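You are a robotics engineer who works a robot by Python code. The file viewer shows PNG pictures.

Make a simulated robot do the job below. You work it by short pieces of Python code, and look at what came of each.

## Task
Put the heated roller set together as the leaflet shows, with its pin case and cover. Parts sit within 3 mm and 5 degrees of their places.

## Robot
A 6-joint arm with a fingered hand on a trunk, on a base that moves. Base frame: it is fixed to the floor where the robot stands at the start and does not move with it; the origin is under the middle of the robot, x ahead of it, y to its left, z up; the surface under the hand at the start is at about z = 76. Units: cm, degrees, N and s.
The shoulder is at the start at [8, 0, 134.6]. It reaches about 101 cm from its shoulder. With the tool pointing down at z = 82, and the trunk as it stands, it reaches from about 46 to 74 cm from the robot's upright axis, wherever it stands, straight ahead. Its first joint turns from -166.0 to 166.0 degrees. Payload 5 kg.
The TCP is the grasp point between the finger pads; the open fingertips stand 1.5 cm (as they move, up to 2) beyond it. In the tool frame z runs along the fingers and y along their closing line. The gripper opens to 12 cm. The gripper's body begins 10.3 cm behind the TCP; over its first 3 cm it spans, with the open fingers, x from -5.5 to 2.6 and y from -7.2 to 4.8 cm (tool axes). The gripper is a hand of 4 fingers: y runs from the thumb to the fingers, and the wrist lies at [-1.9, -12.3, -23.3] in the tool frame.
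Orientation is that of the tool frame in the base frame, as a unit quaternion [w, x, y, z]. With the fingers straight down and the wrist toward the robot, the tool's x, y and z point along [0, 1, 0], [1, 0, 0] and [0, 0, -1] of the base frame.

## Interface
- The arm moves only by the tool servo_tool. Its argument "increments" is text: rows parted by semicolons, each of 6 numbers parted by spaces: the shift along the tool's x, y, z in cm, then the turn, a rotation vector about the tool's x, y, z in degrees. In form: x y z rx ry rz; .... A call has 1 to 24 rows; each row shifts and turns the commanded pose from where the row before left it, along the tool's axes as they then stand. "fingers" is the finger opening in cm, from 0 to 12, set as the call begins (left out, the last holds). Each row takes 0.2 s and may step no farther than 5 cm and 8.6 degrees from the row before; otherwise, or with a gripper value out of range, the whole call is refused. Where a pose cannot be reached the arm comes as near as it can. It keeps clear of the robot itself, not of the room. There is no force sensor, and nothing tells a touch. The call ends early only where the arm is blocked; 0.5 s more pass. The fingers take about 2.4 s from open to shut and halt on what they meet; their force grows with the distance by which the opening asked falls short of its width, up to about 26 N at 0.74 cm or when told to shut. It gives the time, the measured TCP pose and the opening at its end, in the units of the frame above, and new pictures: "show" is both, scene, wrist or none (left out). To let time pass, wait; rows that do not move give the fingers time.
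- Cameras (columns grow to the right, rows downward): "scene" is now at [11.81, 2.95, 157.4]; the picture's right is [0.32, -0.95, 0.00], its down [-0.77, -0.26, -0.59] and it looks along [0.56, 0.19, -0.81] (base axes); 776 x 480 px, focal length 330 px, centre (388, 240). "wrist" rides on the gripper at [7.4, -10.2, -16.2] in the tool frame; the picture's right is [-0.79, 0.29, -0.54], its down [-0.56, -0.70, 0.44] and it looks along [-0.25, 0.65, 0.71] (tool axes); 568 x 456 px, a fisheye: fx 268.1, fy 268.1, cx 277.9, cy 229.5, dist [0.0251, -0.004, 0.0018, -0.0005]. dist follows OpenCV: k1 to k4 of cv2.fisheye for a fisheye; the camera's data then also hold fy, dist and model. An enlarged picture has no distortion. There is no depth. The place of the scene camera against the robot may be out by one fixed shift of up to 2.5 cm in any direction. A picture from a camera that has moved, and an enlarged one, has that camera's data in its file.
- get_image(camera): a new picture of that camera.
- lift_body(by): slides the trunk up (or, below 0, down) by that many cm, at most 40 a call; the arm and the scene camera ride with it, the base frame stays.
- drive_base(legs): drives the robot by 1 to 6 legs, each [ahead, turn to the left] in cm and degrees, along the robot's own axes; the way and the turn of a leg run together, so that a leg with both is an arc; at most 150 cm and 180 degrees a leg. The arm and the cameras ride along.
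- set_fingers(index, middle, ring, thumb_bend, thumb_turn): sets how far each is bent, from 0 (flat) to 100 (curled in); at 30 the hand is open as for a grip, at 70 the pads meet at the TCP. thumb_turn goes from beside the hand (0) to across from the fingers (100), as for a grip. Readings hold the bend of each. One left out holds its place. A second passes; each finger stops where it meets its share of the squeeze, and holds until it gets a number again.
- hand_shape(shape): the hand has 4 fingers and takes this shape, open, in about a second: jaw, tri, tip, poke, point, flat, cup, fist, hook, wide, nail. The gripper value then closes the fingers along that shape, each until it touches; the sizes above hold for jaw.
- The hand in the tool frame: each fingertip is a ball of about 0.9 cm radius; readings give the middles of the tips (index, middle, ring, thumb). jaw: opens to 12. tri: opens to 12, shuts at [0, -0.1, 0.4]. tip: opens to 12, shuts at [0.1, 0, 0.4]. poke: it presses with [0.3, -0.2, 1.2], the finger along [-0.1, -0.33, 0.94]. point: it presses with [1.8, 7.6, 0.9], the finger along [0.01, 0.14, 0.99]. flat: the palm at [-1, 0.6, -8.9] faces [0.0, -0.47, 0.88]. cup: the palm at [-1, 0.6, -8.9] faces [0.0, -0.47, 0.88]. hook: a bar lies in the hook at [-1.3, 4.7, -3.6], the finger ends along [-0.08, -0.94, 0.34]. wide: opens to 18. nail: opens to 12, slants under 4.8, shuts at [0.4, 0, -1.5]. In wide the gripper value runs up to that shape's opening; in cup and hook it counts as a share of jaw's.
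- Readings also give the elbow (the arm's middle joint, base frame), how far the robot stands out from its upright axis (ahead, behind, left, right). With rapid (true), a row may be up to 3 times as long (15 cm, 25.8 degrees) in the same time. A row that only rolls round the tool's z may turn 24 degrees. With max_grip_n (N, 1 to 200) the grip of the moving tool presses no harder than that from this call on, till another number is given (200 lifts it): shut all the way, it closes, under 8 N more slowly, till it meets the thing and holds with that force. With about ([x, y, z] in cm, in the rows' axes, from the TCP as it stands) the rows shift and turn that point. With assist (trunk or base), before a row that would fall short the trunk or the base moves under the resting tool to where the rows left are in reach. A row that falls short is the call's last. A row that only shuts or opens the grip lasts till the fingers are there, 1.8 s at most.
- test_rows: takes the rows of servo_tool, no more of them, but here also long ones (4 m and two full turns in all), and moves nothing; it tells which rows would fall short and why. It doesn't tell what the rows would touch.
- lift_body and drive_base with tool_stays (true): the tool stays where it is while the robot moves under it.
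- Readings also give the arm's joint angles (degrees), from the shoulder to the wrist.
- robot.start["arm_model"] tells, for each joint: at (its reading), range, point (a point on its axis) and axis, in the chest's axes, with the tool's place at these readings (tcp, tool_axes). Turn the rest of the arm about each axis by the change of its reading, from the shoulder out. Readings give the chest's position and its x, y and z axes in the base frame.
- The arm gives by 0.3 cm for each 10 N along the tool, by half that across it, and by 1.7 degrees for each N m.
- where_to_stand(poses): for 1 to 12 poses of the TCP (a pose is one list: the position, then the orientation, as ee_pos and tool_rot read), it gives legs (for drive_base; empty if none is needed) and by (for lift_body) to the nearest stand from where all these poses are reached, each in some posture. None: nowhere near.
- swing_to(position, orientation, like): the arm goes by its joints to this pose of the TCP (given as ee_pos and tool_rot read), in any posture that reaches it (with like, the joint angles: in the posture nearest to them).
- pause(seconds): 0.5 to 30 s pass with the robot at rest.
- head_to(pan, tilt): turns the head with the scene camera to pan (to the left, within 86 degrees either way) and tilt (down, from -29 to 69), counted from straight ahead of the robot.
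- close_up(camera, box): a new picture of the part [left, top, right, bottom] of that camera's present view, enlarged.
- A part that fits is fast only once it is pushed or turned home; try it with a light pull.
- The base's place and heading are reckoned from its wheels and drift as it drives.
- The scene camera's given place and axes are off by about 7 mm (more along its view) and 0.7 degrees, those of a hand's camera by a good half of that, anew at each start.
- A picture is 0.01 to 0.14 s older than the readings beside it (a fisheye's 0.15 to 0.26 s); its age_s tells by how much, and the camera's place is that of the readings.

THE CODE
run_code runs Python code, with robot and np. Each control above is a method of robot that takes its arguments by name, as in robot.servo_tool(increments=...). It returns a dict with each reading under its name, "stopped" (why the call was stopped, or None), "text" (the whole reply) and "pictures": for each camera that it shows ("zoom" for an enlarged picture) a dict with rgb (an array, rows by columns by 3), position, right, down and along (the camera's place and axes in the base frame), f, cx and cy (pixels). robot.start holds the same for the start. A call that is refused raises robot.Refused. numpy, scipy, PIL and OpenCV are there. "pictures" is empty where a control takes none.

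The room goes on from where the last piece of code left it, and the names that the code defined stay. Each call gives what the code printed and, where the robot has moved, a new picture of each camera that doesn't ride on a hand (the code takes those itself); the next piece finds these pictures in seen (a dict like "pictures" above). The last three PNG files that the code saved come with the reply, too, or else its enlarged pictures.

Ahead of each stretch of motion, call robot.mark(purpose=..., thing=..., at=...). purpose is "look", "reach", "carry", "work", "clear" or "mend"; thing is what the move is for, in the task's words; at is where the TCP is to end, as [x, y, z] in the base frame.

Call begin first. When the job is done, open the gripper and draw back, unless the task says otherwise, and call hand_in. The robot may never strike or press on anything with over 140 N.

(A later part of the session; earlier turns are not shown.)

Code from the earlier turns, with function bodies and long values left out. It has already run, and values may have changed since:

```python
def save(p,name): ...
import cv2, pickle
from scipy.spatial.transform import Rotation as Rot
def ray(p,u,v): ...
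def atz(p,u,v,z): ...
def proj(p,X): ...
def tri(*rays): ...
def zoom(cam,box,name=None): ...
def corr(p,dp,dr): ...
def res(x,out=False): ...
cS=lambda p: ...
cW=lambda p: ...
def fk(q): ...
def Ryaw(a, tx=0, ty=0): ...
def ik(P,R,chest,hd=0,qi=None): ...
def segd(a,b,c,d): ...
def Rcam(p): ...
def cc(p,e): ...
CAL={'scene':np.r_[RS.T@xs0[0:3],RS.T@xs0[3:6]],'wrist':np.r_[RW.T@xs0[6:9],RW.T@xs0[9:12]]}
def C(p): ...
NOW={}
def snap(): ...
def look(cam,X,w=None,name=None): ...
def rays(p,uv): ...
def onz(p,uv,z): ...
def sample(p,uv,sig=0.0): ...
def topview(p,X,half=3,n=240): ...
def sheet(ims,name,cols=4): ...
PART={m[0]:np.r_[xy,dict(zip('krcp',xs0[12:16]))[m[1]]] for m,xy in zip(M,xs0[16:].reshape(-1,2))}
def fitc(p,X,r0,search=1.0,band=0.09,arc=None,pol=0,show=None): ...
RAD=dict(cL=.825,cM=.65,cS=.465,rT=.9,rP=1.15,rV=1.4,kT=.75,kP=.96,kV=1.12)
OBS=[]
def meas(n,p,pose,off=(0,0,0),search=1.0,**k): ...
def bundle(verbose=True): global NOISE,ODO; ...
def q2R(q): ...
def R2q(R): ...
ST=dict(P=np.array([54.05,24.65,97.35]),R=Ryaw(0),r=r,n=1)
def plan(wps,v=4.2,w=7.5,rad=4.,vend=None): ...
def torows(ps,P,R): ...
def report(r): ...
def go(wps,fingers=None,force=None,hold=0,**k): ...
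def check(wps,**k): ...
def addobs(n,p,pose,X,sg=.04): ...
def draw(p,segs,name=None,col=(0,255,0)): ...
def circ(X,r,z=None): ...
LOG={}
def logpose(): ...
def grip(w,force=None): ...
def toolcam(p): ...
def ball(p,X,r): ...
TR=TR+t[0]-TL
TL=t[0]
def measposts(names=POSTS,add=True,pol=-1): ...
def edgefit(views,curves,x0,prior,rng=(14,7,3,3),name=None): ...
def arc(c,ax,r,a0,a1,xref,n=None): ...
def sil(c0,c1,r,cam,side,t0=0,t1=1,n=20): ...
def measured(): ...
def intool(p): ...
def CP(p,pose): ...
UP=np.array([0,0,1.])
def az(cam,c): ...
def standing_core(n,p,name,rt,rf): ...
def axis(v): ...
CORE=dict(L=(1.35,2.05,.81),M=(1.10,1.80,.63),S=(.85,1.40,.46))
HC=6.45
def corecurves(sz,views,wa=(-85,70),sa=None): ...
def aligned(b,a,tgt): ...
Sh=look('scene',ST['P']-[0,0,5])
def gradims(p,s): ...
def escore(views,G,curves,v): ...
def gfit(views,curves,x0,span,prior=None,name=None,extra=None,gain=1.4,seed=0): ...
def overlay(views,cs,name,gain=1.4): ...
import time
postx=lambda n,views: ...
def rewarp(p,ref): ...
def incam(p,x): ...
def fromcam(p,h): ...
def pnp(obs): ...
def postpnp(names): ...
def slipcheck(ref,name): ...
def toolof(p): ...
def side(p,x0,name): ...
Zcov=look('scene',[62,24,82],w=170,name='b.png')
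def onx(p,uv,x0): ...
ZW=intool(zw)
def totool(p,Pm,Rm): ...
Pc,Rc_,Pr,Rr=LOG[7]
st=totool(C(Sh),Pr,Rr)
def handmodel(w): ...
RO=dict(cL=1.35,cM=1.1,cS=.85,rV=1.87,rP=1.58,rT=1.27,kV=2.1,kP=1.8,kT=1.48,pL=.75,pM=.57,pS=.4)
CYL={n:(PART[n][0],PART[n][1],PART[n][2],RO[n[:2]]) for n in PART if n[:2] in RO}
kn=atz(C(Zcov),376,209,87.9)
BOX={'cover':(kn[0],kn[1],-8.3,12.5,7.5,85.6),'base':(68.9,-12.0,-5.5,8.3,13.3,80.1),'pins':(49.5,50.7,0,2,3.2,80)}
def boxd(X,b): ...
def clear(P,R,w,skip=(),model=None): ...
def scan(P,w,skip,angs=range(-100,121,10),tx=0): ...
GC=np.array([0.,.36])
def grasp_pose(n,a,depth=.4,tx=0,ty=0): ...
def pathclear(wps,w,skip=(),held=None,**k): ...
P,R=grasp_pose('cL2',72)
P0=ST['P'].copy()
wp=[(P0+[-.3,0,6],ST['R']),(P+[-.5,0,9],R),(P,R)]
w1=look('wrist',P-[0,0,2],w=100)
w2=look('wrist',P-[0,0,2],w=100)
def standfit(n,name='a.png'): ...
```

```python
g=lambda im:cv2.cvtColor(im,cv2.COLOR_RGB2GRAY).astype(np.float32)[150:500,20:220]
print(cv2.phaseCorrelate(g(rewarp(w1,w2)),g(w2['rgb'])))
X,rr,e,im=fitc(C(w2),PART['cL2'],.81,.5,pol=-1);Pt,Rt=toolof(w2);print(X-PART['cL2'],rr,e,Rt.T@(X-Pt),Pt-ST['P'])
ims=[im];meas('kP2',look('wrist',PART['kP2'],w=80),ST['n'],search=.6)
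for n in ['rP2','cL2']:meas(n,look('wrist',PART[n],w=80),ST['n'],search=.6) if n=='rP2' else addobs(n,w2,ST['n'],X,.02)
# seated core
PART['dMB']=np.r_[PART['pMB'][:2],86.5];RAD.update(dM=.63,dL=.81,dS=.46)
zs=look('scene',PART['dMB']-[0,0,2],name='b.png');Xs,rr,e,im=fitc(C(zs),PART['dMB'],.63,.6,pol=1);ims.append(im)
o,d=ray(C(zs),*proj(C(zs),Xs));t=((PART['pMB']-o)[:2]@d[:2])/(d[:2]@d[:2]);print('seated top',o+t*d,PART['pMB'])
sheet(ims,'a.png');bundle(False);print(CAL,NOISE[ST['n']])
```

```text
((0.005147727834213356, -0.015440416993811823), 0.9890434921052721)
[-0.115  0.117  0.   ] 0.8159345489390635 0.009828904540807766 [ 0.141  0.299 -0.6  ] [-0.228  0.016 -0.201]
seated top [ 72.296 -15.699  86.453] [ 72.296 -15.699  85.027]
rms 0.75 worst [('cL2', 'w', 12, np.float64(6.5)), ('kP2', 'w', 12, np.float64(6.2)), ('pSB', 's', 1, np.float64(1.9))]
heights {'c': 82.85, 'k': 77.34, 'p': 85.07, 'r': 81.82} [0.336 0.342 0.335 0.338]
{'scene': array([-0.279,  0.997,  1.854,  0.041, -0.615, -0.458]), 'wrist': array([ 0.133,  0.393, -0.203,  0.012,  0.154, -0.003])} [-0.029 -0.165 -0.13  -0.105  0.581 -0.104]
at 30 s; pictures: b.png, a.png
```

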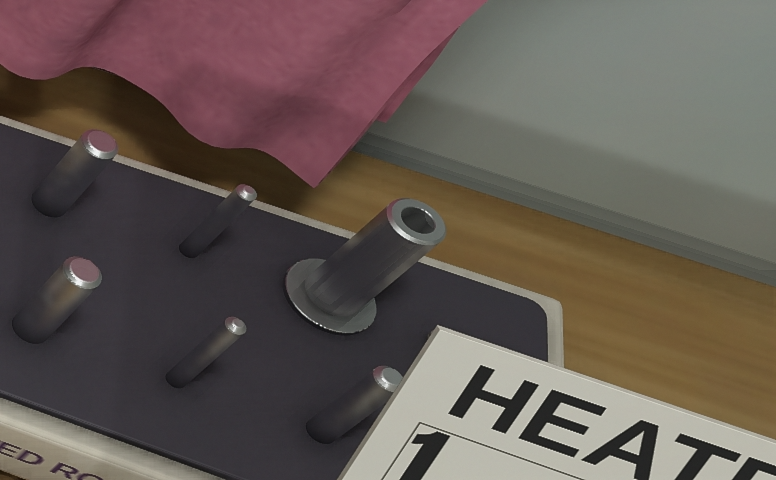

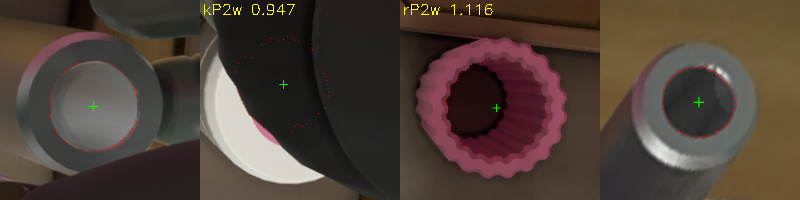

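```python
OBS[:]=[o for o in OBS if not(o['pose']==12 and o['n'] in('kP2','rP2'))];bundle(False);print(CAL)
def corecurves(sz,views,wa=(-85,65),sa=None):
    rt,rf,rb=CORE[sz]
    def cur(v,k):
        p=views[k];cam=p['position'];b=v[:3];a=axis(v);t=b+a*HC;e=az(cam.copy(),b)
        if p['cam']=='wrist':
            return [(arc(b,a,rf,-50,40,e),0),(arc(b+a*.22,a,rf,-125,wa[1],e),0),(sil(b,t,rt,cam,-1,.3,.9),0),(arc(t-a*.15,a,rt,-100,30,e),0),(arc(t,a,rt-.15,-70,40,e),0),(arc(t,a,rb,-150,60,e),0)]
        return [(arc(t,a,rb,0,360,e),0),(sil(b,t,rt,cam,1,.1,.9),0)]+([(arc(b,a,rf,sa[0],sa[1],e),0)] if sa else [])
    return cur
grip(0,force=12);snap()
def heldfit(curves,b0,span=(.6,.6,.25,.12,.12),name='a.png',a0=(0,0),c=2.5,corr=None):
    Pm,Rm=measured();z=look('wrist',Pm+Rm@np.array([0,0,c]),w=100);v=[C(z) if corr is None else CP(z,corr)]
    x,sc=gfit(v,curves(v),np.r_[b0,a0],span,name=name)
    h=incam(v[0],x);b,a=fromcam(intool(z),h)
    print('held',x[:3],'tilt',np.degrees(x[3:5]).round(1),'score %.2f'%sc,'| tool',b,a,'at pads',b+a*(.45-b[2])/a[2]);return h,z
HELD,zref=heldfit(lambda v:corecurves('L',v),PART['cL2']-[0,0,HC])
```

```text
rms 0.44 worst [('pSB', 's', 1, np.float64(1.8)), ('pLB', 'w', 3, np.float64(1.1)), ('pLF', 's', 1, np.float64(1.0))]
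heights {'c': 82.8, 'k': 77.35, 'p': 85.03, 'r': 81.77} [0.331 0.337 0.33  0.334]
{'scene': array([-0.291,  0.964,  1.774,  0.064, -0.634, -0.453]), 'wrist': array([ 0.13 ,  0.348, -0.191,  0.054,  0.038,  0.058])}
t 31.7 at [74.08  8.77 82.19] err [-0.131 -0.116 -0.205] [-0.34  -0.054 -0.168] w 2.18 chest z 134.62 
tips [[1.14, 1.8, 0.46], [-1.12, 1.79, 0.44], [-3.31, -0.74, -7.36], [0.01, -1.94, 0.32]]
held [74.226  8.86  76.381] tilt [ 0.5 -1.5] score 2.14 | tool [0.215 0.043 5.766] [-0.001  0.031 -1.   ] at pads [0.211 0.207 0.45 ]
at 32 s; pictures: scene, a.png
```

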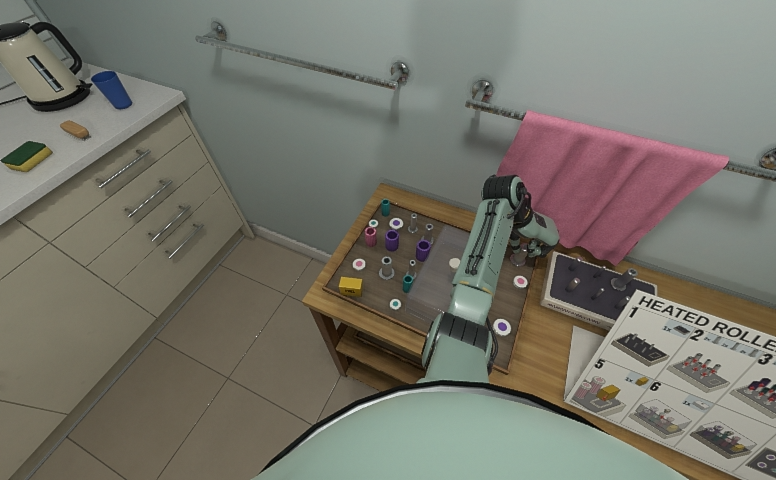

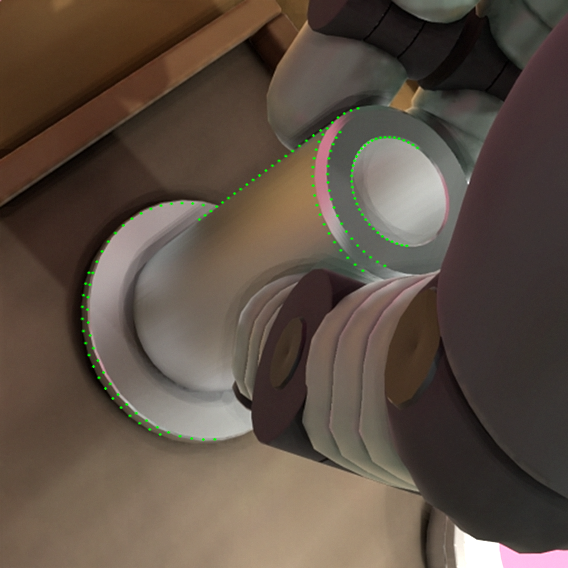

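```python
v=[C(w2)];X,rr,e,im=fitc(v[0],PART['cL2'],.81,.5,pol=-1);print(X,rr)
def cur(q,k):
    cam=v[0]['position'];t=np.r_[X[:2]+q[6:8],X[2]];b=t-UP*q[0];e=az(cam.copy(),b);rf=q[1];rt=q[3]
    return [(arc(b,UP,rf,-50,40,e),0),(arc(b+UP*q[2],UP,rf,-120,60,e),0),(sil(b,t,rt,cam,-1,.3,.9),0),(arc(t-UP*q[4],UP,rt,-100,60,e),0),(arc(t,UP,rt-q[4],-70,60,e),0),(arc(t,UP,q[5],-180,170,e),0)]
q,sc=gfit(v,cur,[6.45,2.05,.25,1.35,.15,.81,0,0],[.4,.12,.12,.06,.07,.04,.05,.05],name='a.png');print(q,sc)
zz=look('wrist',PART['cL2']-[0,0,6.3],w=50,name='b.png')
```

```text
[74.229  8.688 82.805] 0.8147652056256919
[ 6.3    2.083  0.054  1.333  0.125  0.816  0.005 -0.006] 2.1593460723225384
at 32 s; pictures: a.png, b.png
```

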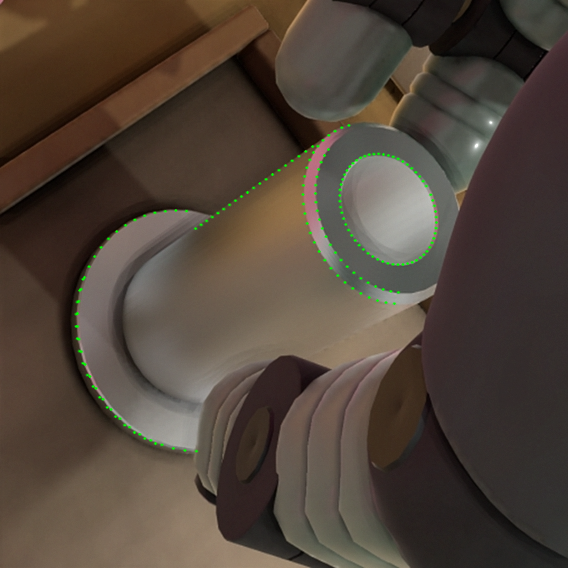

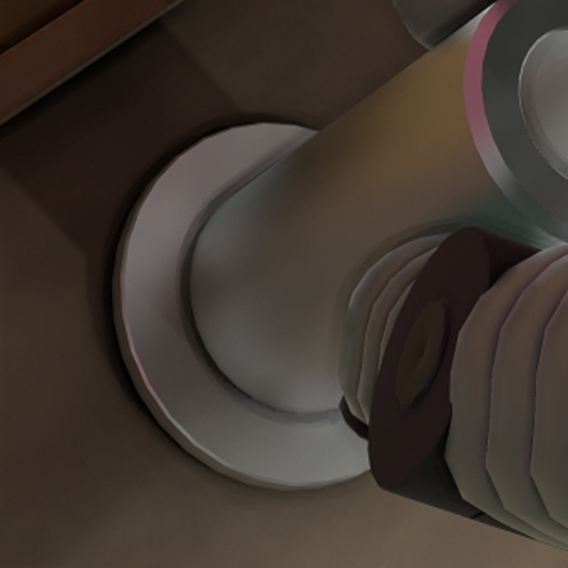

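```python
CORE=dict(L=(1.34,2.08,.815),M=(1.095,1.82,.633),S=(.845,1.43,.462));HC=6.45
def corecurves(sz,views,wa=(-85,60),sa=None):
    rt,rf,rb=CORE[sz]
    def cur(v,k):
        p=views[k];cam=p['position'];b=v[:3];a=axis(v);t=b+a*HC;e=az(cam.copy(),b)
        if p['cam']=='wrist':
            return [(arc(b,a,rf,-40,40,e,8),0),(arc(b+a*.2,a,rf,-120,wa[1],e),0),(sil(b,t,rt,cam,-1,.3,.9),0),(arc(t-a*.13,a,rt,-100,30,e),0),(arc(t,a,rt-.13,-70,40,e),0),(arc(t,a,rb,-160,90,e),0)]
        return [(arc(t,a,rb,0,360,e),0),(sil(b,t,rt,cam,1,.1,.9),0)]+([(arc(b,a,rf,sa[0],sa[1],e),0)] if sa else [])
    return cur
HELD,zref=heldfit(lambda v:corecurves('L',v),PART['cL2']-[0,0,HC],name=None)
def pose_for(h,tgt,a,tx=0,ty=0):
    """hand pose that puts the held part upright with its foot at tgt, turned like Ryaw(a)"""
    b,ax=fromcam(intool(NOW['wrist']),h);R=Ryaw(a,tx,ty);aw=R@ax;v=np.cross(aw,UP)
    R=Rot.from_rotvec(v/max(np.linalg.norm(v),1e-9)*np.arcsin(np.linalg.norm(v))).as_matrix()@R
    return np.array(tgt)-R@b,R
P,R=pose_for(HELD,np.r_[PART['pLB'][:2],85.6],73);P0=ST['P'].copy()
wp=[(np.r_[P0[0]-.3,P0[1],P[2]+1.8],ST['R']),(P+[0,0,1.8],R),(P,R)]
check(wp,rad=3);pathclear(wp,2.2,('cL2',),rad=3)
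robot.mark(purpose='carry',thing='a large core, onto the back large post',at=list(P-[0,0,5.6]))
go(wp,rad=3);logpose();snap()
def overpost(n,curves,names,refit=True):
    global HELD,zref
    postpnp(names);b,a=fromcam(CP(NOW['wrist'],ST['n']),HELD);print('rigid guess',b-PART[n],a)
    if refit:
        HELD,zref=heldfit(curves,b,span=(.4,.4,.15,.06,.06),a0=a[:2],corr=ST['n']);b,a=fromcam(CP(NOW['wrist'],ST['n']),HELD);print('refit',b-PART[n],a)
    return b,a
b,a=overpost('pLB',lambda v:corecurves('L',v),['pLF','pSB','pSF','pMF']);save(NOW['wrist'],'b.png');z=look('scene',PART['pLB'],name='c.png')
```

```text
held [74.205  8.797 76.331] tilt [ 0.6 -1.3] score 2.29 | tool [0.175 0.096 5.816] [ 0.002  0.028 -1.   ] at pads [0.188 0.246 0.45 ]
rows 8 ik err 0.00 leaflet 22.0 maxstep 5 [ 15.  35.   0.  80. -32. -92.  50.]
path clear [] min 2.0
t 33.8 at [72.99 -4.12 91.24] err [-0.091 -0.092 -0.171] [ 0.168  0.168 -0.093] w 1.68 chest z 134.62 
pnp 1 [ 0.026  0.001 -0.001 -0.001  0.016 -0.008] 0.001
rigid guess [ 0.    -0.16   0.425] [ 0.002 -0.002  1.   ]
held [73.304 -4.352 85.466] tilt [0.7 0.4] score 2.03 | tool [0.151 0.059 5.807] [ 0.014  0.023 -1.   ] at pads [0.226 0.181 0.45 ]
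refit [-0.034 -0.132  0.433] [0.011 0.006 1.   ]
at 34 s; pictures: scene, a.png, b.png, c.png
```

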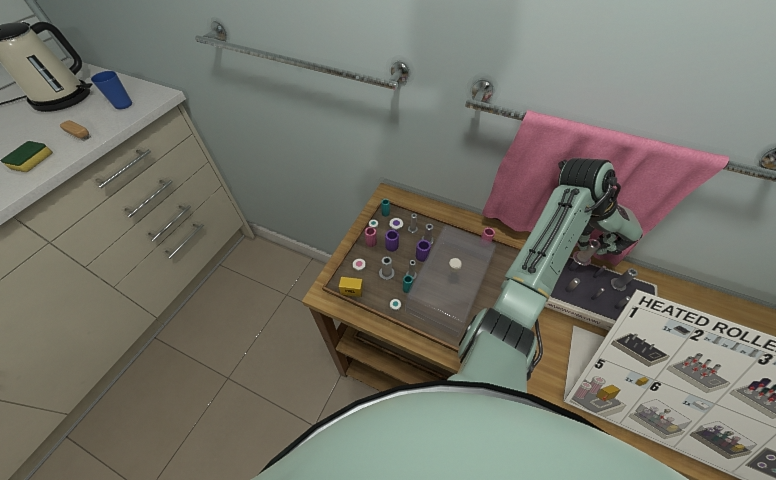

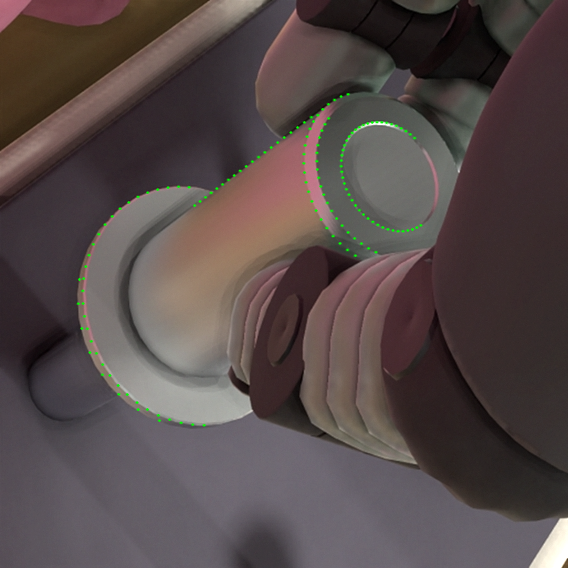

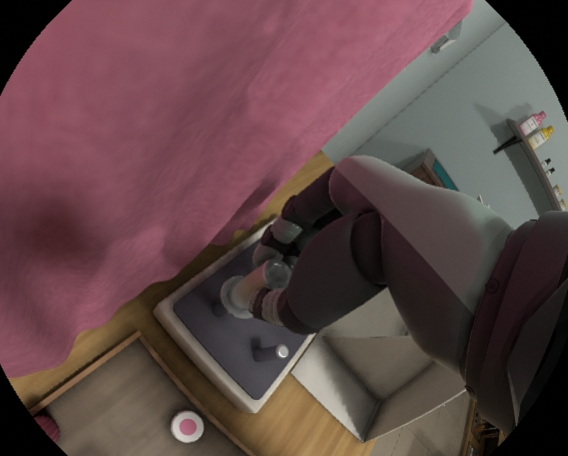

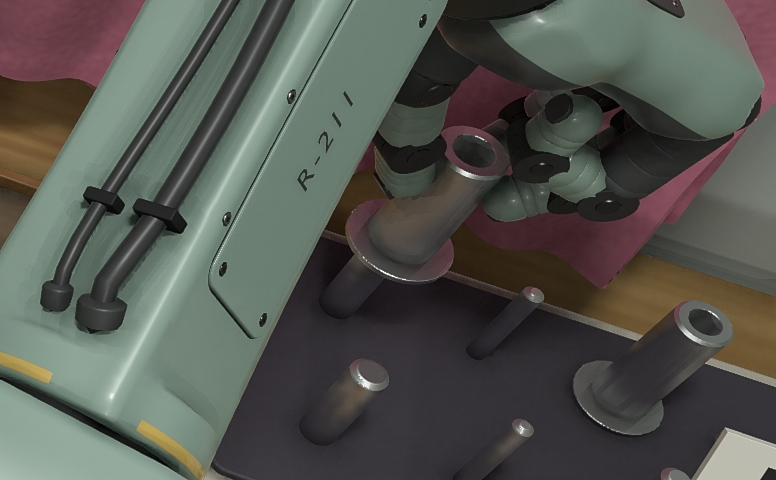

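```python
def bothfit(curves,n,b,a,name='a.png'):
    zs=look('scene',b+[0,0,1.5]);v=[CP(zref,ST['n']),C(zs)]
    x,sc=gfit(v,curves(v),np.r_[b,a[:2]],[.4,.4,.4,.04,.04],name=name,extra=postx(n,v) if n[0]=='p' else None);print('both',x[:3]-PART[n],np.degrees(x[3:]).round(1),'%.2f'%sc);return x
x=bothfit(lambda v:corecurves('L',v,sa=(-85,85)),'pLB',b,a)
def insert(b,a,tgt,zend,gain=.8,v=1.5):
    d=(np.array(tgt[:2])-b[:2])*gain;P,R=aligned(b,a,np.r_[b[:2]+d,b[2]]);z0=b[2]
    zs=[z0-.1,min(z0-.25,tgt[2]+.1),tgt[2]-.3,tgt[2]-.9];rest=zs[-1]-zend
    n=max(1,int(np.ceil((rest-.6)/v)));zs+=list(zs[-1]-(rest-.6)*np.arange(1,n+1)/n)+[zend+.2,zend]
    ps=[(P+[0,0,z-z0],R) for z in zs]
    r=robot.servo_tool(increments=torows(ps,ST['P'],ST['R']));ST['P'],ST['R']=ps[-1];report(r)
    if r['stopped']:print(r['text'])
    snap()
if np.linalg.norm(x[:2]-b[:2])<.12:
    insert((x[:3]+b)/2,(axis(x)+a)/2,PART['pLB'],80.0);z=slipcheck(zref,'b.png')
```

```text
both [-0.042 -0.187  0.326] [0.6 0.1] 2.01
t 35.9 at [73.04 -3.98 86.14] err [-0.005 -0.053  0.143] [ 0.026  0.122 -0.083] w 1.68 chest z 134.62
at 36 s; pictures: scene, a.png, b.png
```

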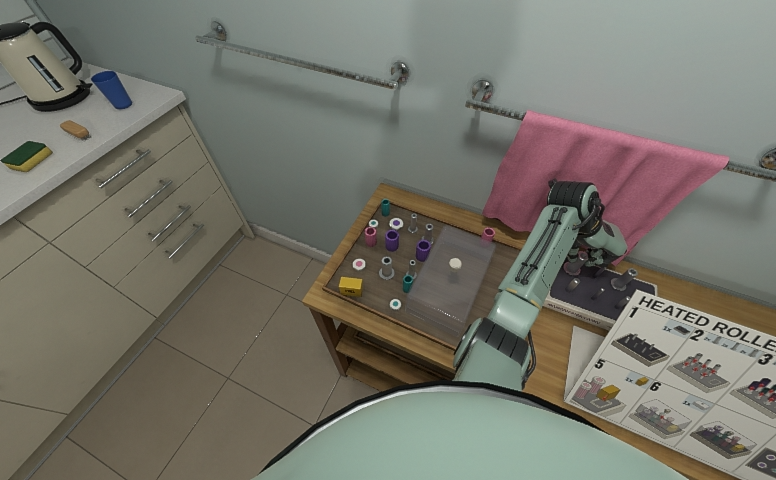

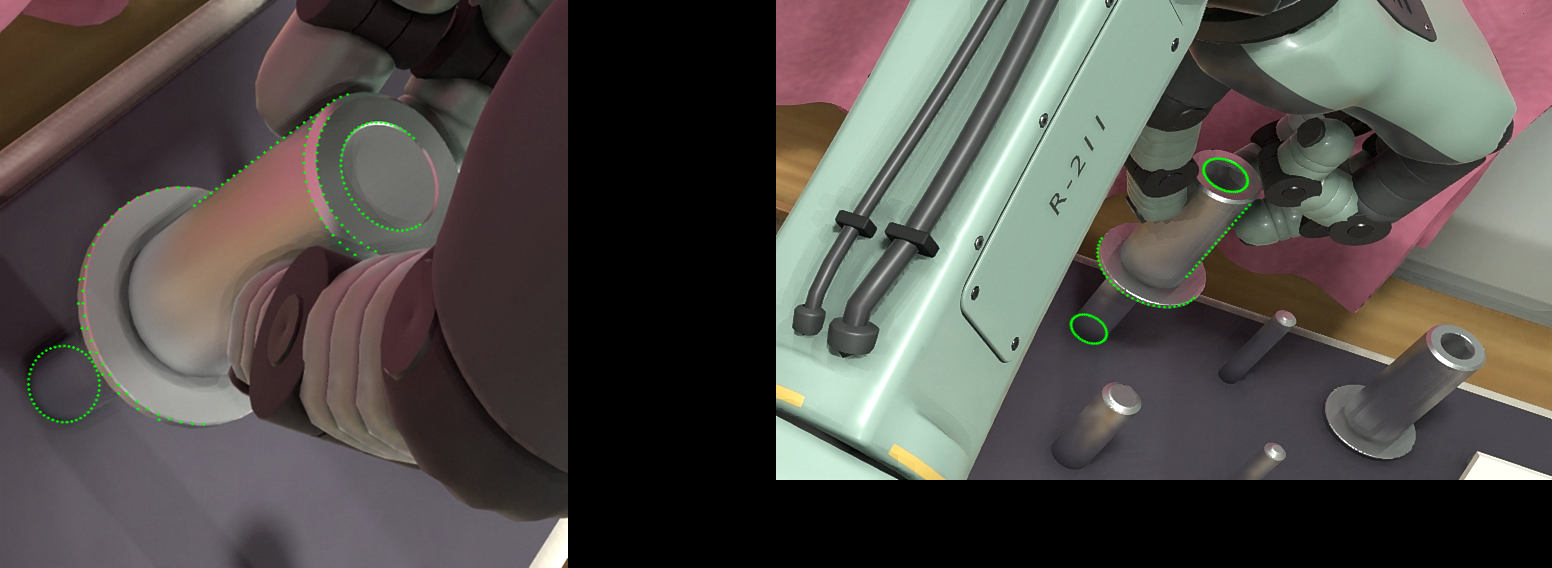

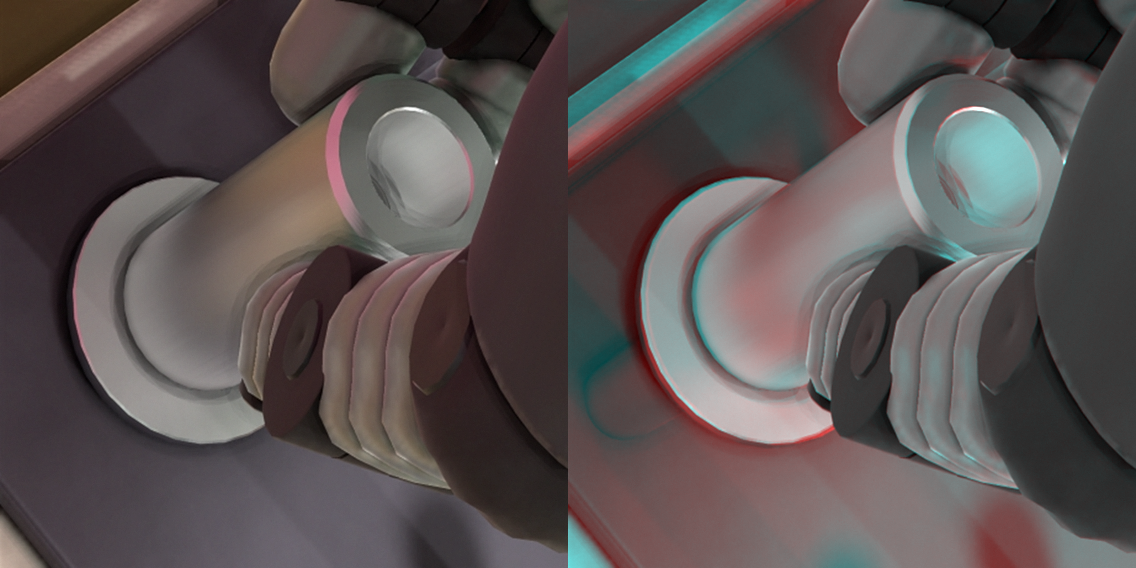

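```python
def placed(n,post,ztop,r=None):
    CYL[n]=(*PART[post][:2],ztop,RO[n[:2]] if r is None else r)
CYL['cM2']=(*PART['pMB'][:2],86.45,1.1);placed('cL2','pLB',86.45)
for n in CYL:
    if n in PART and n not in('cM2','cL2'):CYL[n]=(*PART[n],CYL[n][3])
robot.mark(purpose='clear',thing='the large core on its post',at=list(ST['P']+[0,0,5]))
grip(3.1)
print('SB');scan(np.r_[PART['pSB'][:2],86.1],2.0,('pSB',),range(50,101,5))
P,R=grasp_pose('cS1',15);P0=ST['P'].copy()
wp=[(P0+[-.3,0,7],ST['R']),(np.r_[P[:2],93],R),(P,R)]
check(wp);pathclear(wp,3.1,('cS1',),rad=5)
```

```text
t 37.4 at [72.86 -3.96 85.89] err [-0.185 -0.033 -0.107] [ 0.122  0.252 -0.083] w 3.03 chest z 134.62 
tips [[1.1, 2.54, 0.46], [-1.08, 2.47, 0.5], [-3.22, -0.83, -6.59], [0.02, -2.66, 0.48]]
SB
  50:-0.1 towel | 55:0.2 towel | 60:0.1 cM2 | 65:-0.1 cM2
rows 17 ik err 0.00 leaflet 20.4 maxstep 5 [-19.  26.   0.  80. -21. -75.  34.]
path clear [('0.3', 'cL2')] min 0.3
at 37 s; pictures: scene
```

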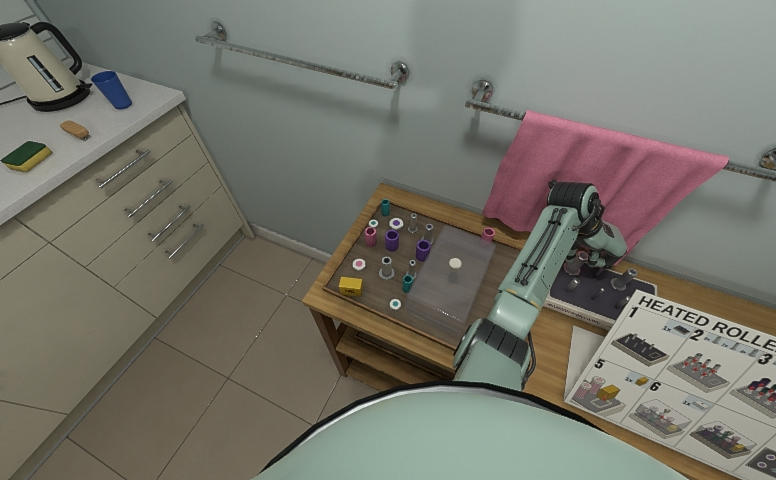

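```python
robot.mark(purpose='reach',thing='the small core at the back of the tray',at=list(P))
wp=[(P0+[-.3,0,7],ST['R']),(np.r_[P[:2],93],R),(P+[0,0,5],R)]
go(wp,rad=5);logpose();snap();save(NOW['wrist'],'b.png');ims=[]
def measall(names,w=70,cam='wrist',search=.6):
    for n in names:
        u,v_=proj(C(NOW[cam]),PART[n])
        if cam=='wrist' and (np.hypot(u-278,v_-229)>270 or not(15<u<555 and 15<v_<440)):print(n,'out');continue
        try:
            X,rr,e=meas(n,look(cam,PART[n],w=w if cam=='wrist' else None),ST['n'],search=search)
            if e>(.025 if n[0]=='r' else .012) or abs(rr/RAD[n[:2]]-1)>.04:OBS.pop();print(n,'rejected %.3f %.3f'%(rr,e))
        except Exception as ex:print(n,'fail')
RAD.update(cL=.815,cM=.633,cS=.462,rT=.885,rP=1.135,rV=1.385,kT=.755,kP=.97,kV=1.15)
measall(['cS1','kV1','rT1','kT1','rP1','rV1','cL1','kP1','cS2','cM1','rV2'])
sheet(ims,'a.png',6);bundle(False)
```

```text
t 41.1 at [74.72 39.99 87.34] err [-0.151 -0.091 -0.065] [ 0.021  0.161 -0.114] w 3.03 chest z 134.62 
cS1 rejected 0.479 0.014
cL1 out
kP1 out
cS2 out
cM1 rejected 0.601 0.020
rV2 rejected 1.365 0.028
rms 0.46 worst [('pSB', 's', 1, np.float64(1.7)), ('pLB', 'w', 3, np.float64(1.2)), ('pLF', 's', 1, np.float64(0.9))]
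heights {'c': 82.84, 'k': 77.39, 'p': 85.08, 'r': 81.81} [0.331 0.335 0.331 0.332]
at 41 s; pictures: scene, b.png, a.png
```

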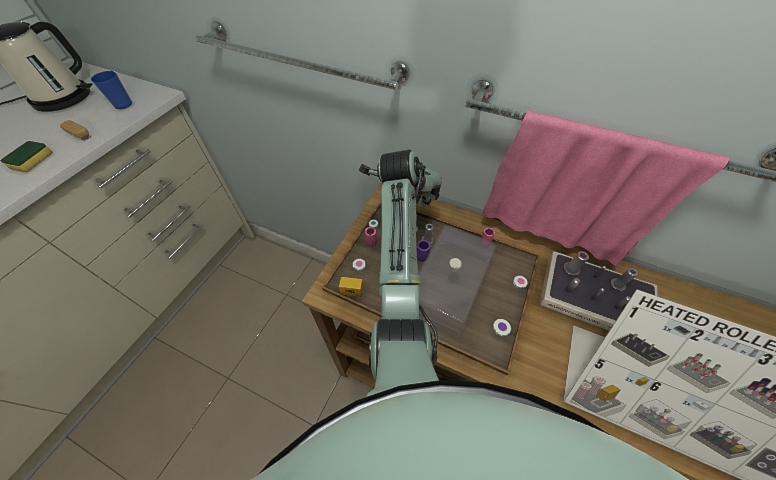

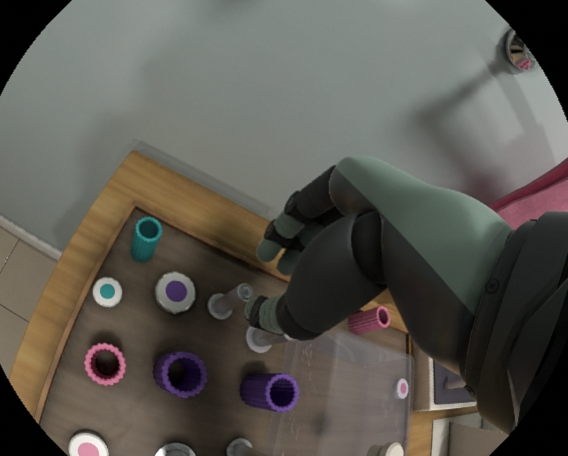

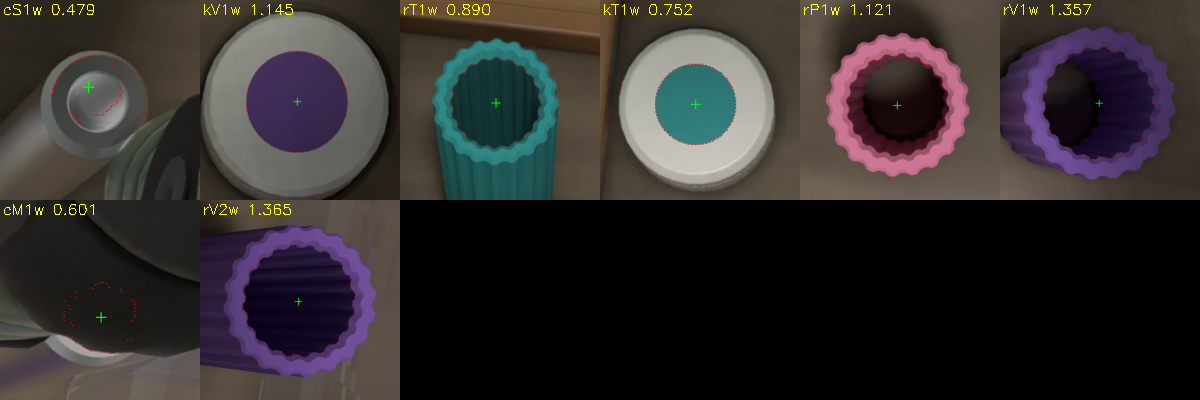

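```python
print(NOISE[ST['n']],CAL['wrist'])
ZP=PART['pLB'][2]-5.03;ZT=PART['cS1'][2]-6.42
P,R=grasp_pose('cS1',15,tx=-4)
go([(P,R)],v=3);snap()
def standdims(n):
    z=look('wrist',PART[n]-[0,0,2],w=90);v=[C(z)];rt,rf,rb=CORE[n[1]]
    X,rr,e,im=fitc(v[0],PART[n],rb,.5,pol=0);Pt,Rt=toolof(z);c=Rt.T@(X-[0,0,.85]-Pt);print(X-PART[n],'r',rr,e,'at pads',c)
    def cur(q,k):
        cam=v[0]['position'];t=np.r_[X[:2]+q[4:6],X[2]];b=t-UP*q[0];e=az(cam.copy(),b)
        return [(arc(b,UP,q[1],-120,50,e),0),(sil(b,t,q[2],cam,-1,.3,.9),0),(arc(t-UP*.13,UP,q[2],-100,60,e),0),(arc(t,UP,q[2]-.13,-70,60,e),0),(arc(t,UP,q[3],-180,170,e),0)]
    q,sc=gfit(v,cur,[6.25,rf,rt,rb,0,0],[.3,.12,.05,.03,.1,.1],name='a.png');print(q,sc);return c
c=standdims('cS1')
```

```text
[-0.024  0.021  0.113 -0.051  0.048  0.063] [ 0.15   0.38  -0.212  0.072  0.027  0.02 ]
t 42.4 at [74.71 39.98 82.4 ] err [-0.047 -0.126 -0.018] [-0.004  0.324  0.043] w 3.03 chest z 134.62 
[0.01  0.055 0.   ] r 0.469618148856152 0.010088306302632969 at pads [0.113 0.287 0.43 ]
[6.257 1.447 0.84  0.468 0.006 0.001] 2.2899650970817023
at 42 s; pictures: scene, a.png
```

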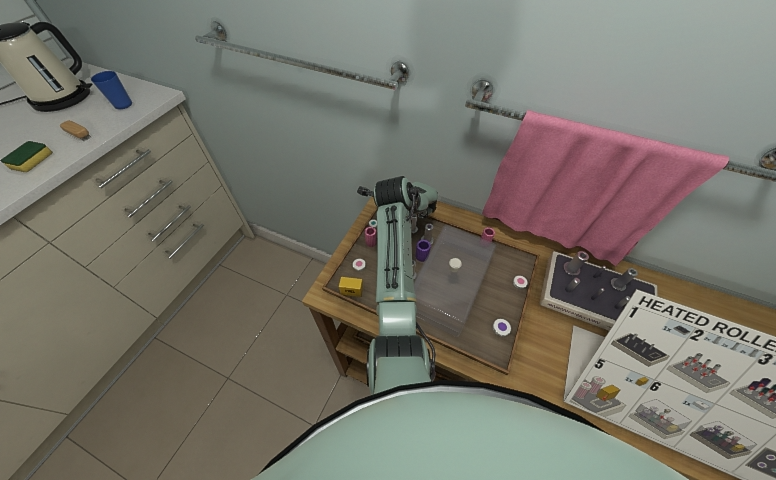

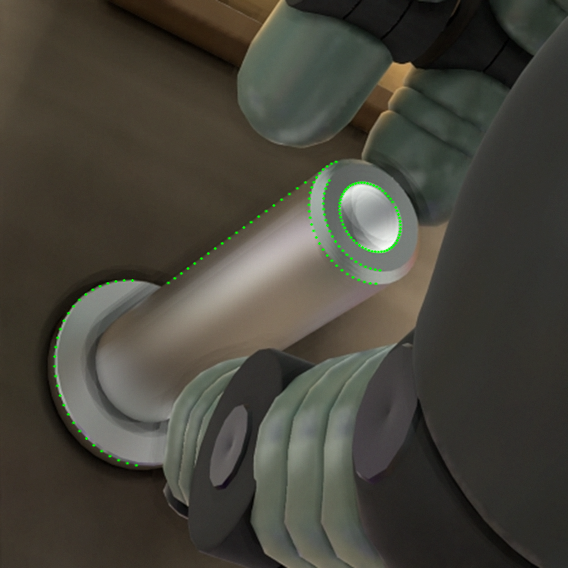

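```python
CORE['S']=(.843,1.445,.466)
grip(0,force=10);snap()
HELD,zref=heldfit(lambda v:corecurves('S',v),PART['cS1']-[0,0,HC])
def heldmodel(h,r,H):
    b,ax=fromcam(intool(NOW['wrist']),h);return np.array([(*(b+ax*t),r) for t in np.linspace(r*.7,H-r,4)])
def carrypath(tgt,a,zc,tx=0,ty=0,rad=4):
    P,R=pose_for(HELD,tgt,a,tx,ty);P0=ST['P'].copy()
    return [(np.r_[P0[:2],zc],ST['R']),(np.r_[P[:2],zc],R),(P,R)]
wp=carrypath(np.r_[PART['pSB'][:2],PART['pSB'][2]+.55],64,96,tx=-4)
check(wp,rad=5);pathclear(wp,1,('cS1','pSB'),held=heldmodel(HELD,1.45,6.4),rad=5)
P,R=wp[-1]
for dz in (5.55,5.1,4.6):print(dz,clear(P-[0,0,dz],R,1.8,('pSB',)))
```

```text
t 44.1 at [74.68 40.02 82.41] err [-0.077 -0.086 -0.008] [0.156 0.303 0.049] w 0.49 chest z 134.62 
tips [[1.2, 0.93, 0.52], [-1.2, 1.15, 0.51], [-3.29, -0.83, -7.12], [0.05, -1.52, 0.34]]
held [75.124 39.967 76.483] tilt [-0.6  0.1] score 2.33 | tool [-0.015 -0.038  5.938] [ 0.     0.056 -0.998] at pads [-0.013  0.27   0.45 ]
rows 18 ik err 0.00 leaflet 17.6 maxstep 6 [ 22.  34.   0.  81. -26. -84.  38.]
path clear [('1.5', 'towel')] min 1.5
5.55 (np.float64(0.17081473154468663), 'cM2')
5.1 (np.float64(0.3459580883177664), 'cM2')
4.6 (np.float64(0.5396161960462704), 'cM2')
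at 44 s; pictures: scene, a.png
```

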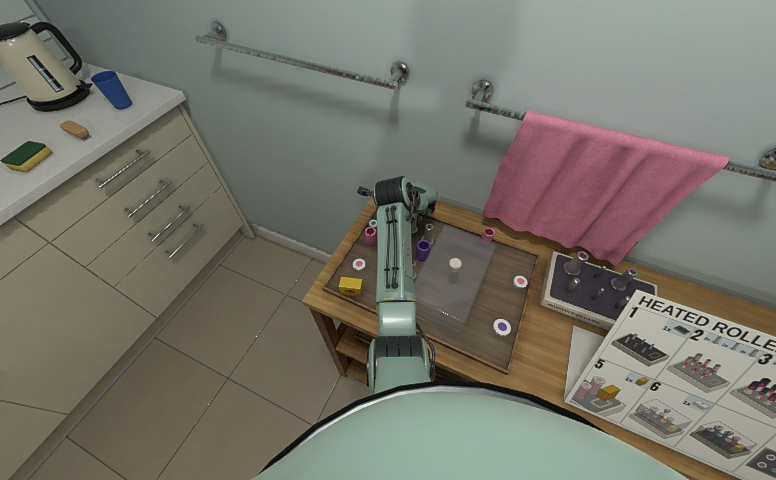

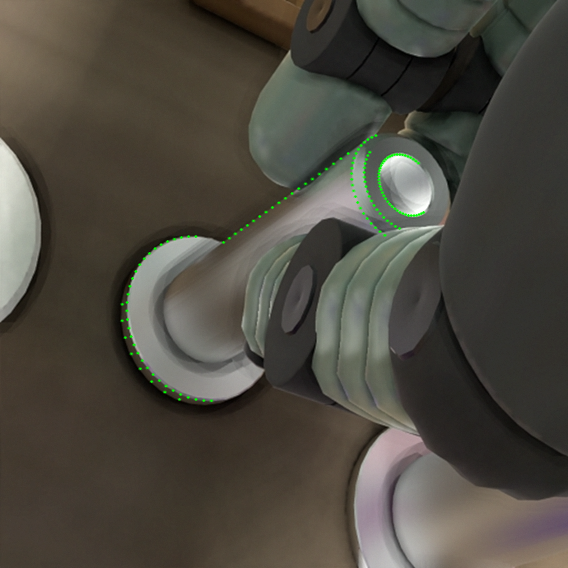

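```python
robot.mark(purpose='carry',thing='a small core, onto the back small post',at=list(P-[0,0,5.5]))
wp.insert(1,([71.5,16,96],Rot.from_matrix([wp[0][1],wp[1][1]]).mean().as_matrix()))
go(wp,rad=6);snap()
b,a=overpost('pSB',lambda v:corecurves('S',v),['pLF','pSF','pMF'])
x=bothfit(lambda v:corecurves('S',v,sa=(-85,85)),'pSB',b,a)
```

```text
t 48.1 at [72.59 -9.94 91.44] err [-0.077 -0.222 -0.117] [-0.059 -0.083 -0.095] w 0.48 chest z 134.62 
pnp 3 [ 0.14  -0.264 -0.064  0.084  0.071 -0.05 ] 0.009
rigid guess [-0.038 -0.373  0.744] [-0.001  0.004  1.   ]
held [ 72.848 -10.229  85.852] tilt [-0.9 -0.4] score 2.16 | tool [ 0.136 -0.111  5.902] [-0.018  0.06  -0.998] at pads [0.035 0.217 0.45 ]
refit [ 0.064 -0.24   0.776] [-0.016 -0.007  1.   ]
both [ 0.071 -0.345  0.557] [-1.1 -1.2] 1.70
at 48 s; pictures: scene, a.png
```

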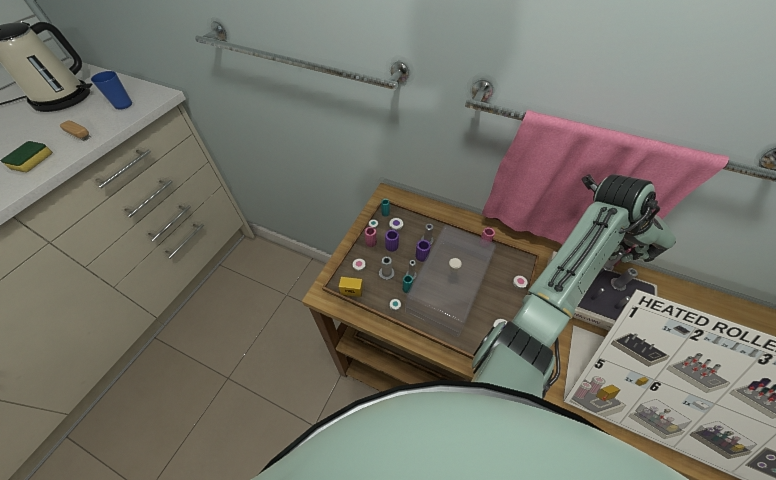

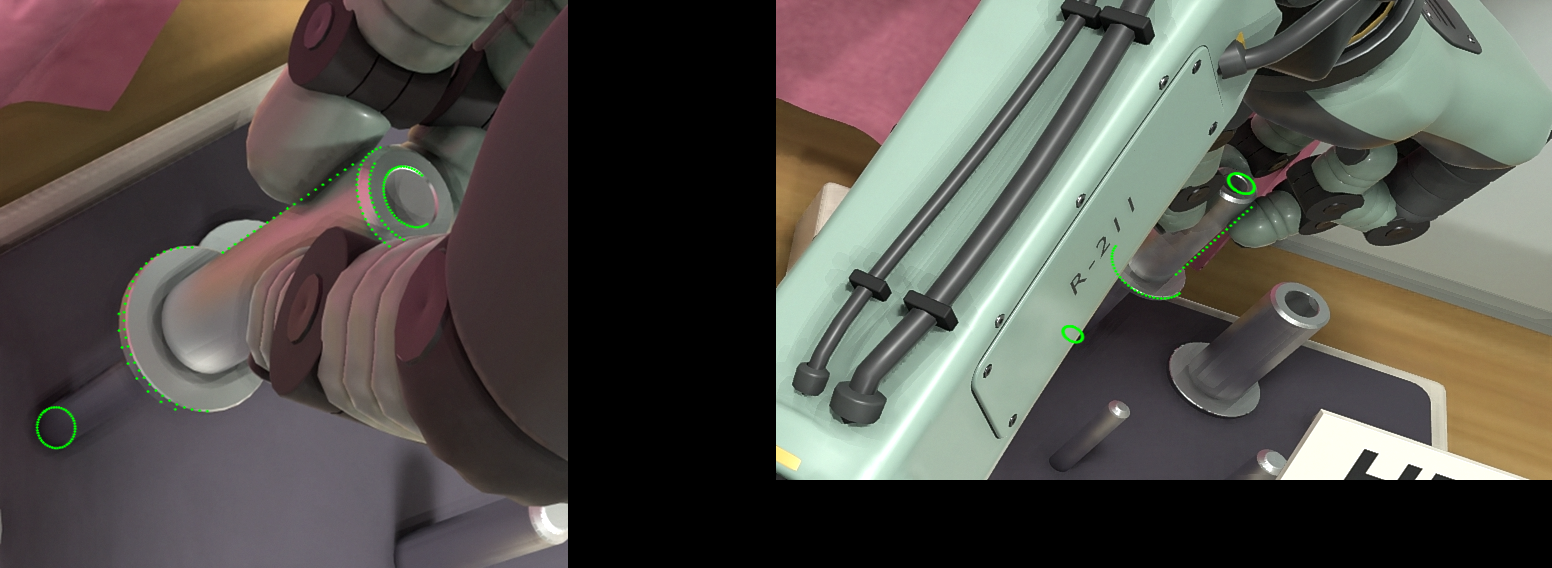

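```python
old=NOW['wrist'];zo=zref;snap();print(old['position'],NOW['wrist']['position'])
b,a=overpost('pSB',lambda v:corecurves('S',v),['pLF','pSF','pMF'])
print(cv2.phaseCorrelate(g(rewarp(zo,zref)),g(zref['rgb'])))
x=bothfit(lambda v:corecurves('S',v,sa=(-10,85)),'pSB',b,a)
zs=look('scene',b+[0,0,1.5]);v=[C(zs)]
xs,sc=gfit(v,corecurves('S',v,sa=(-10,85)),np.r_[b[:2],x[2],a[:2]],[.5,.5,.02,.03,.03],name='b.png',extra=lambda k:[circ(PART[n],RAD[n[:2]]) for n in('pSF','pMF')]);print(xs[:3]-PART['pSB'],xs[3:],sc)
```

```text
[ 74.32   3.3  107.1 ] [ 74.32   3.3  107.1 ]
pnp 3 [ 0.141 -0.265 -0.066  0.086  0.068 -0.052] 0.01
rigid guess [ 0.065 -0.238  0.778] [-0.016 -0.007  1.   ]
held [ 72.85  -10.214  85.881] tilt [-0.9 -0.3] score 2.18 | tool [ 0.142 -0.122  5.874] [-0.018  0.059 -0.998] at pads [0.045 0.199 0.45 ]
refit [ 0.066 -0.225  0.805] [-0.016 -0.006  1.   ]
((0.008368988759784202, -0.010298128193738876), 0.9613307934867011)
both [ 0.075 -0.345  0.557] [-1.1 -1.2] 1.76
[ 0.079 -0.332  0.557] [-0.028  0.012] 1.8723811305485747
at 48 s; pictures: a.png, b.png
```

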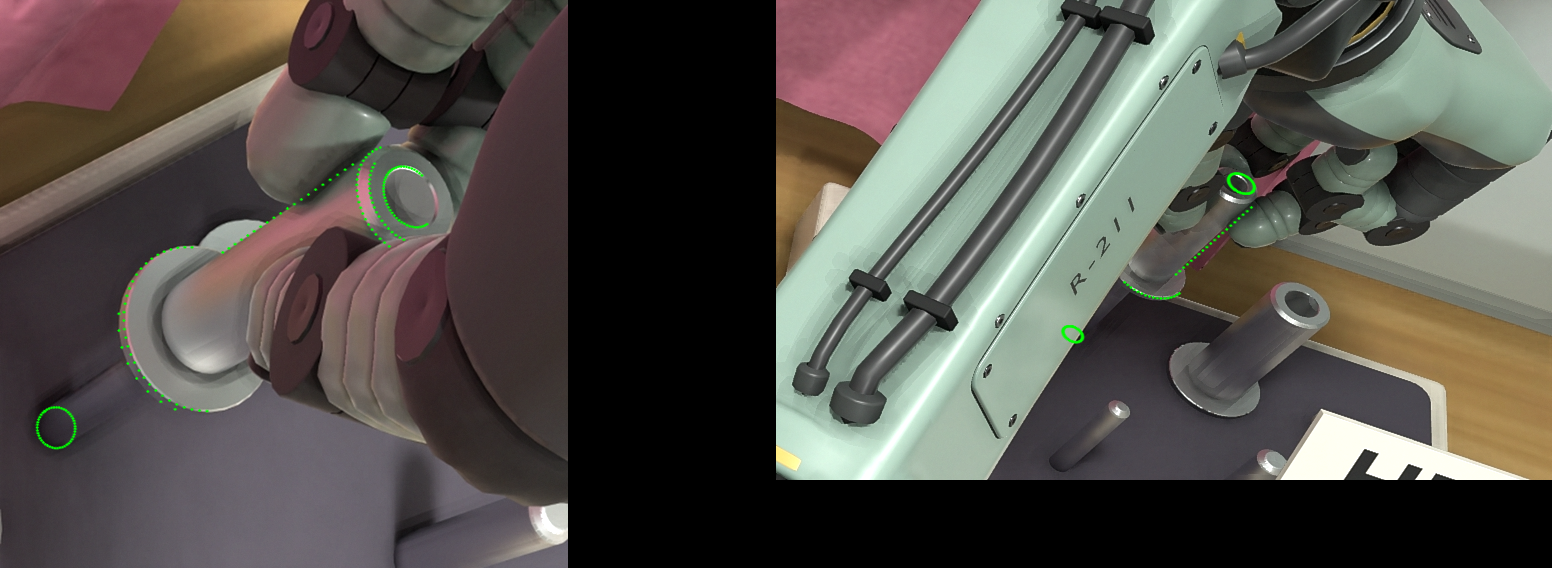

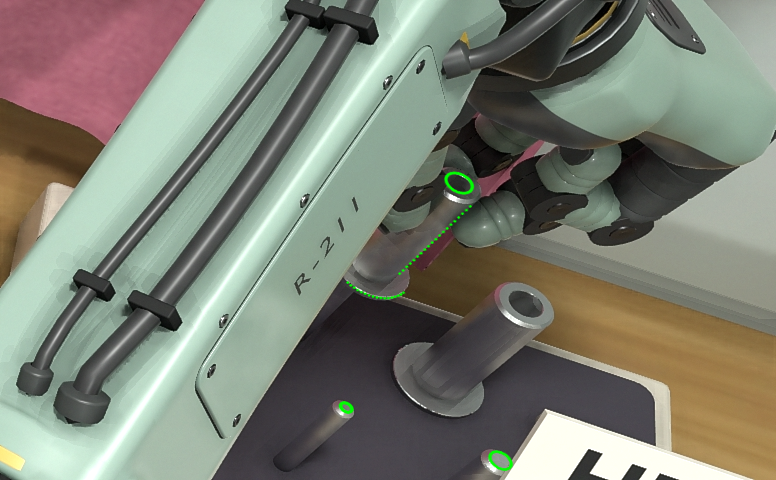

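```python
bb=PART['pSB']+[.07,-.29,.65];aa=np.array([-.017,-.003,1])
insert(bb,aa/np.linalg.norm(aa),PART['pSB'],ZP+.15,gain=.9);z=slipcheck(zref,'a.png');z=look('scene',PART['pSB'],name='b.png')
```

```text
t 50.1 at [72.65 -9.64 86.08] err [-0.053 -0.2    0.052] [-0.121 -0.052 -0.122] w 0.58 chest z 134.62
at 50 s; pictures: scene, a.png, b.png
```

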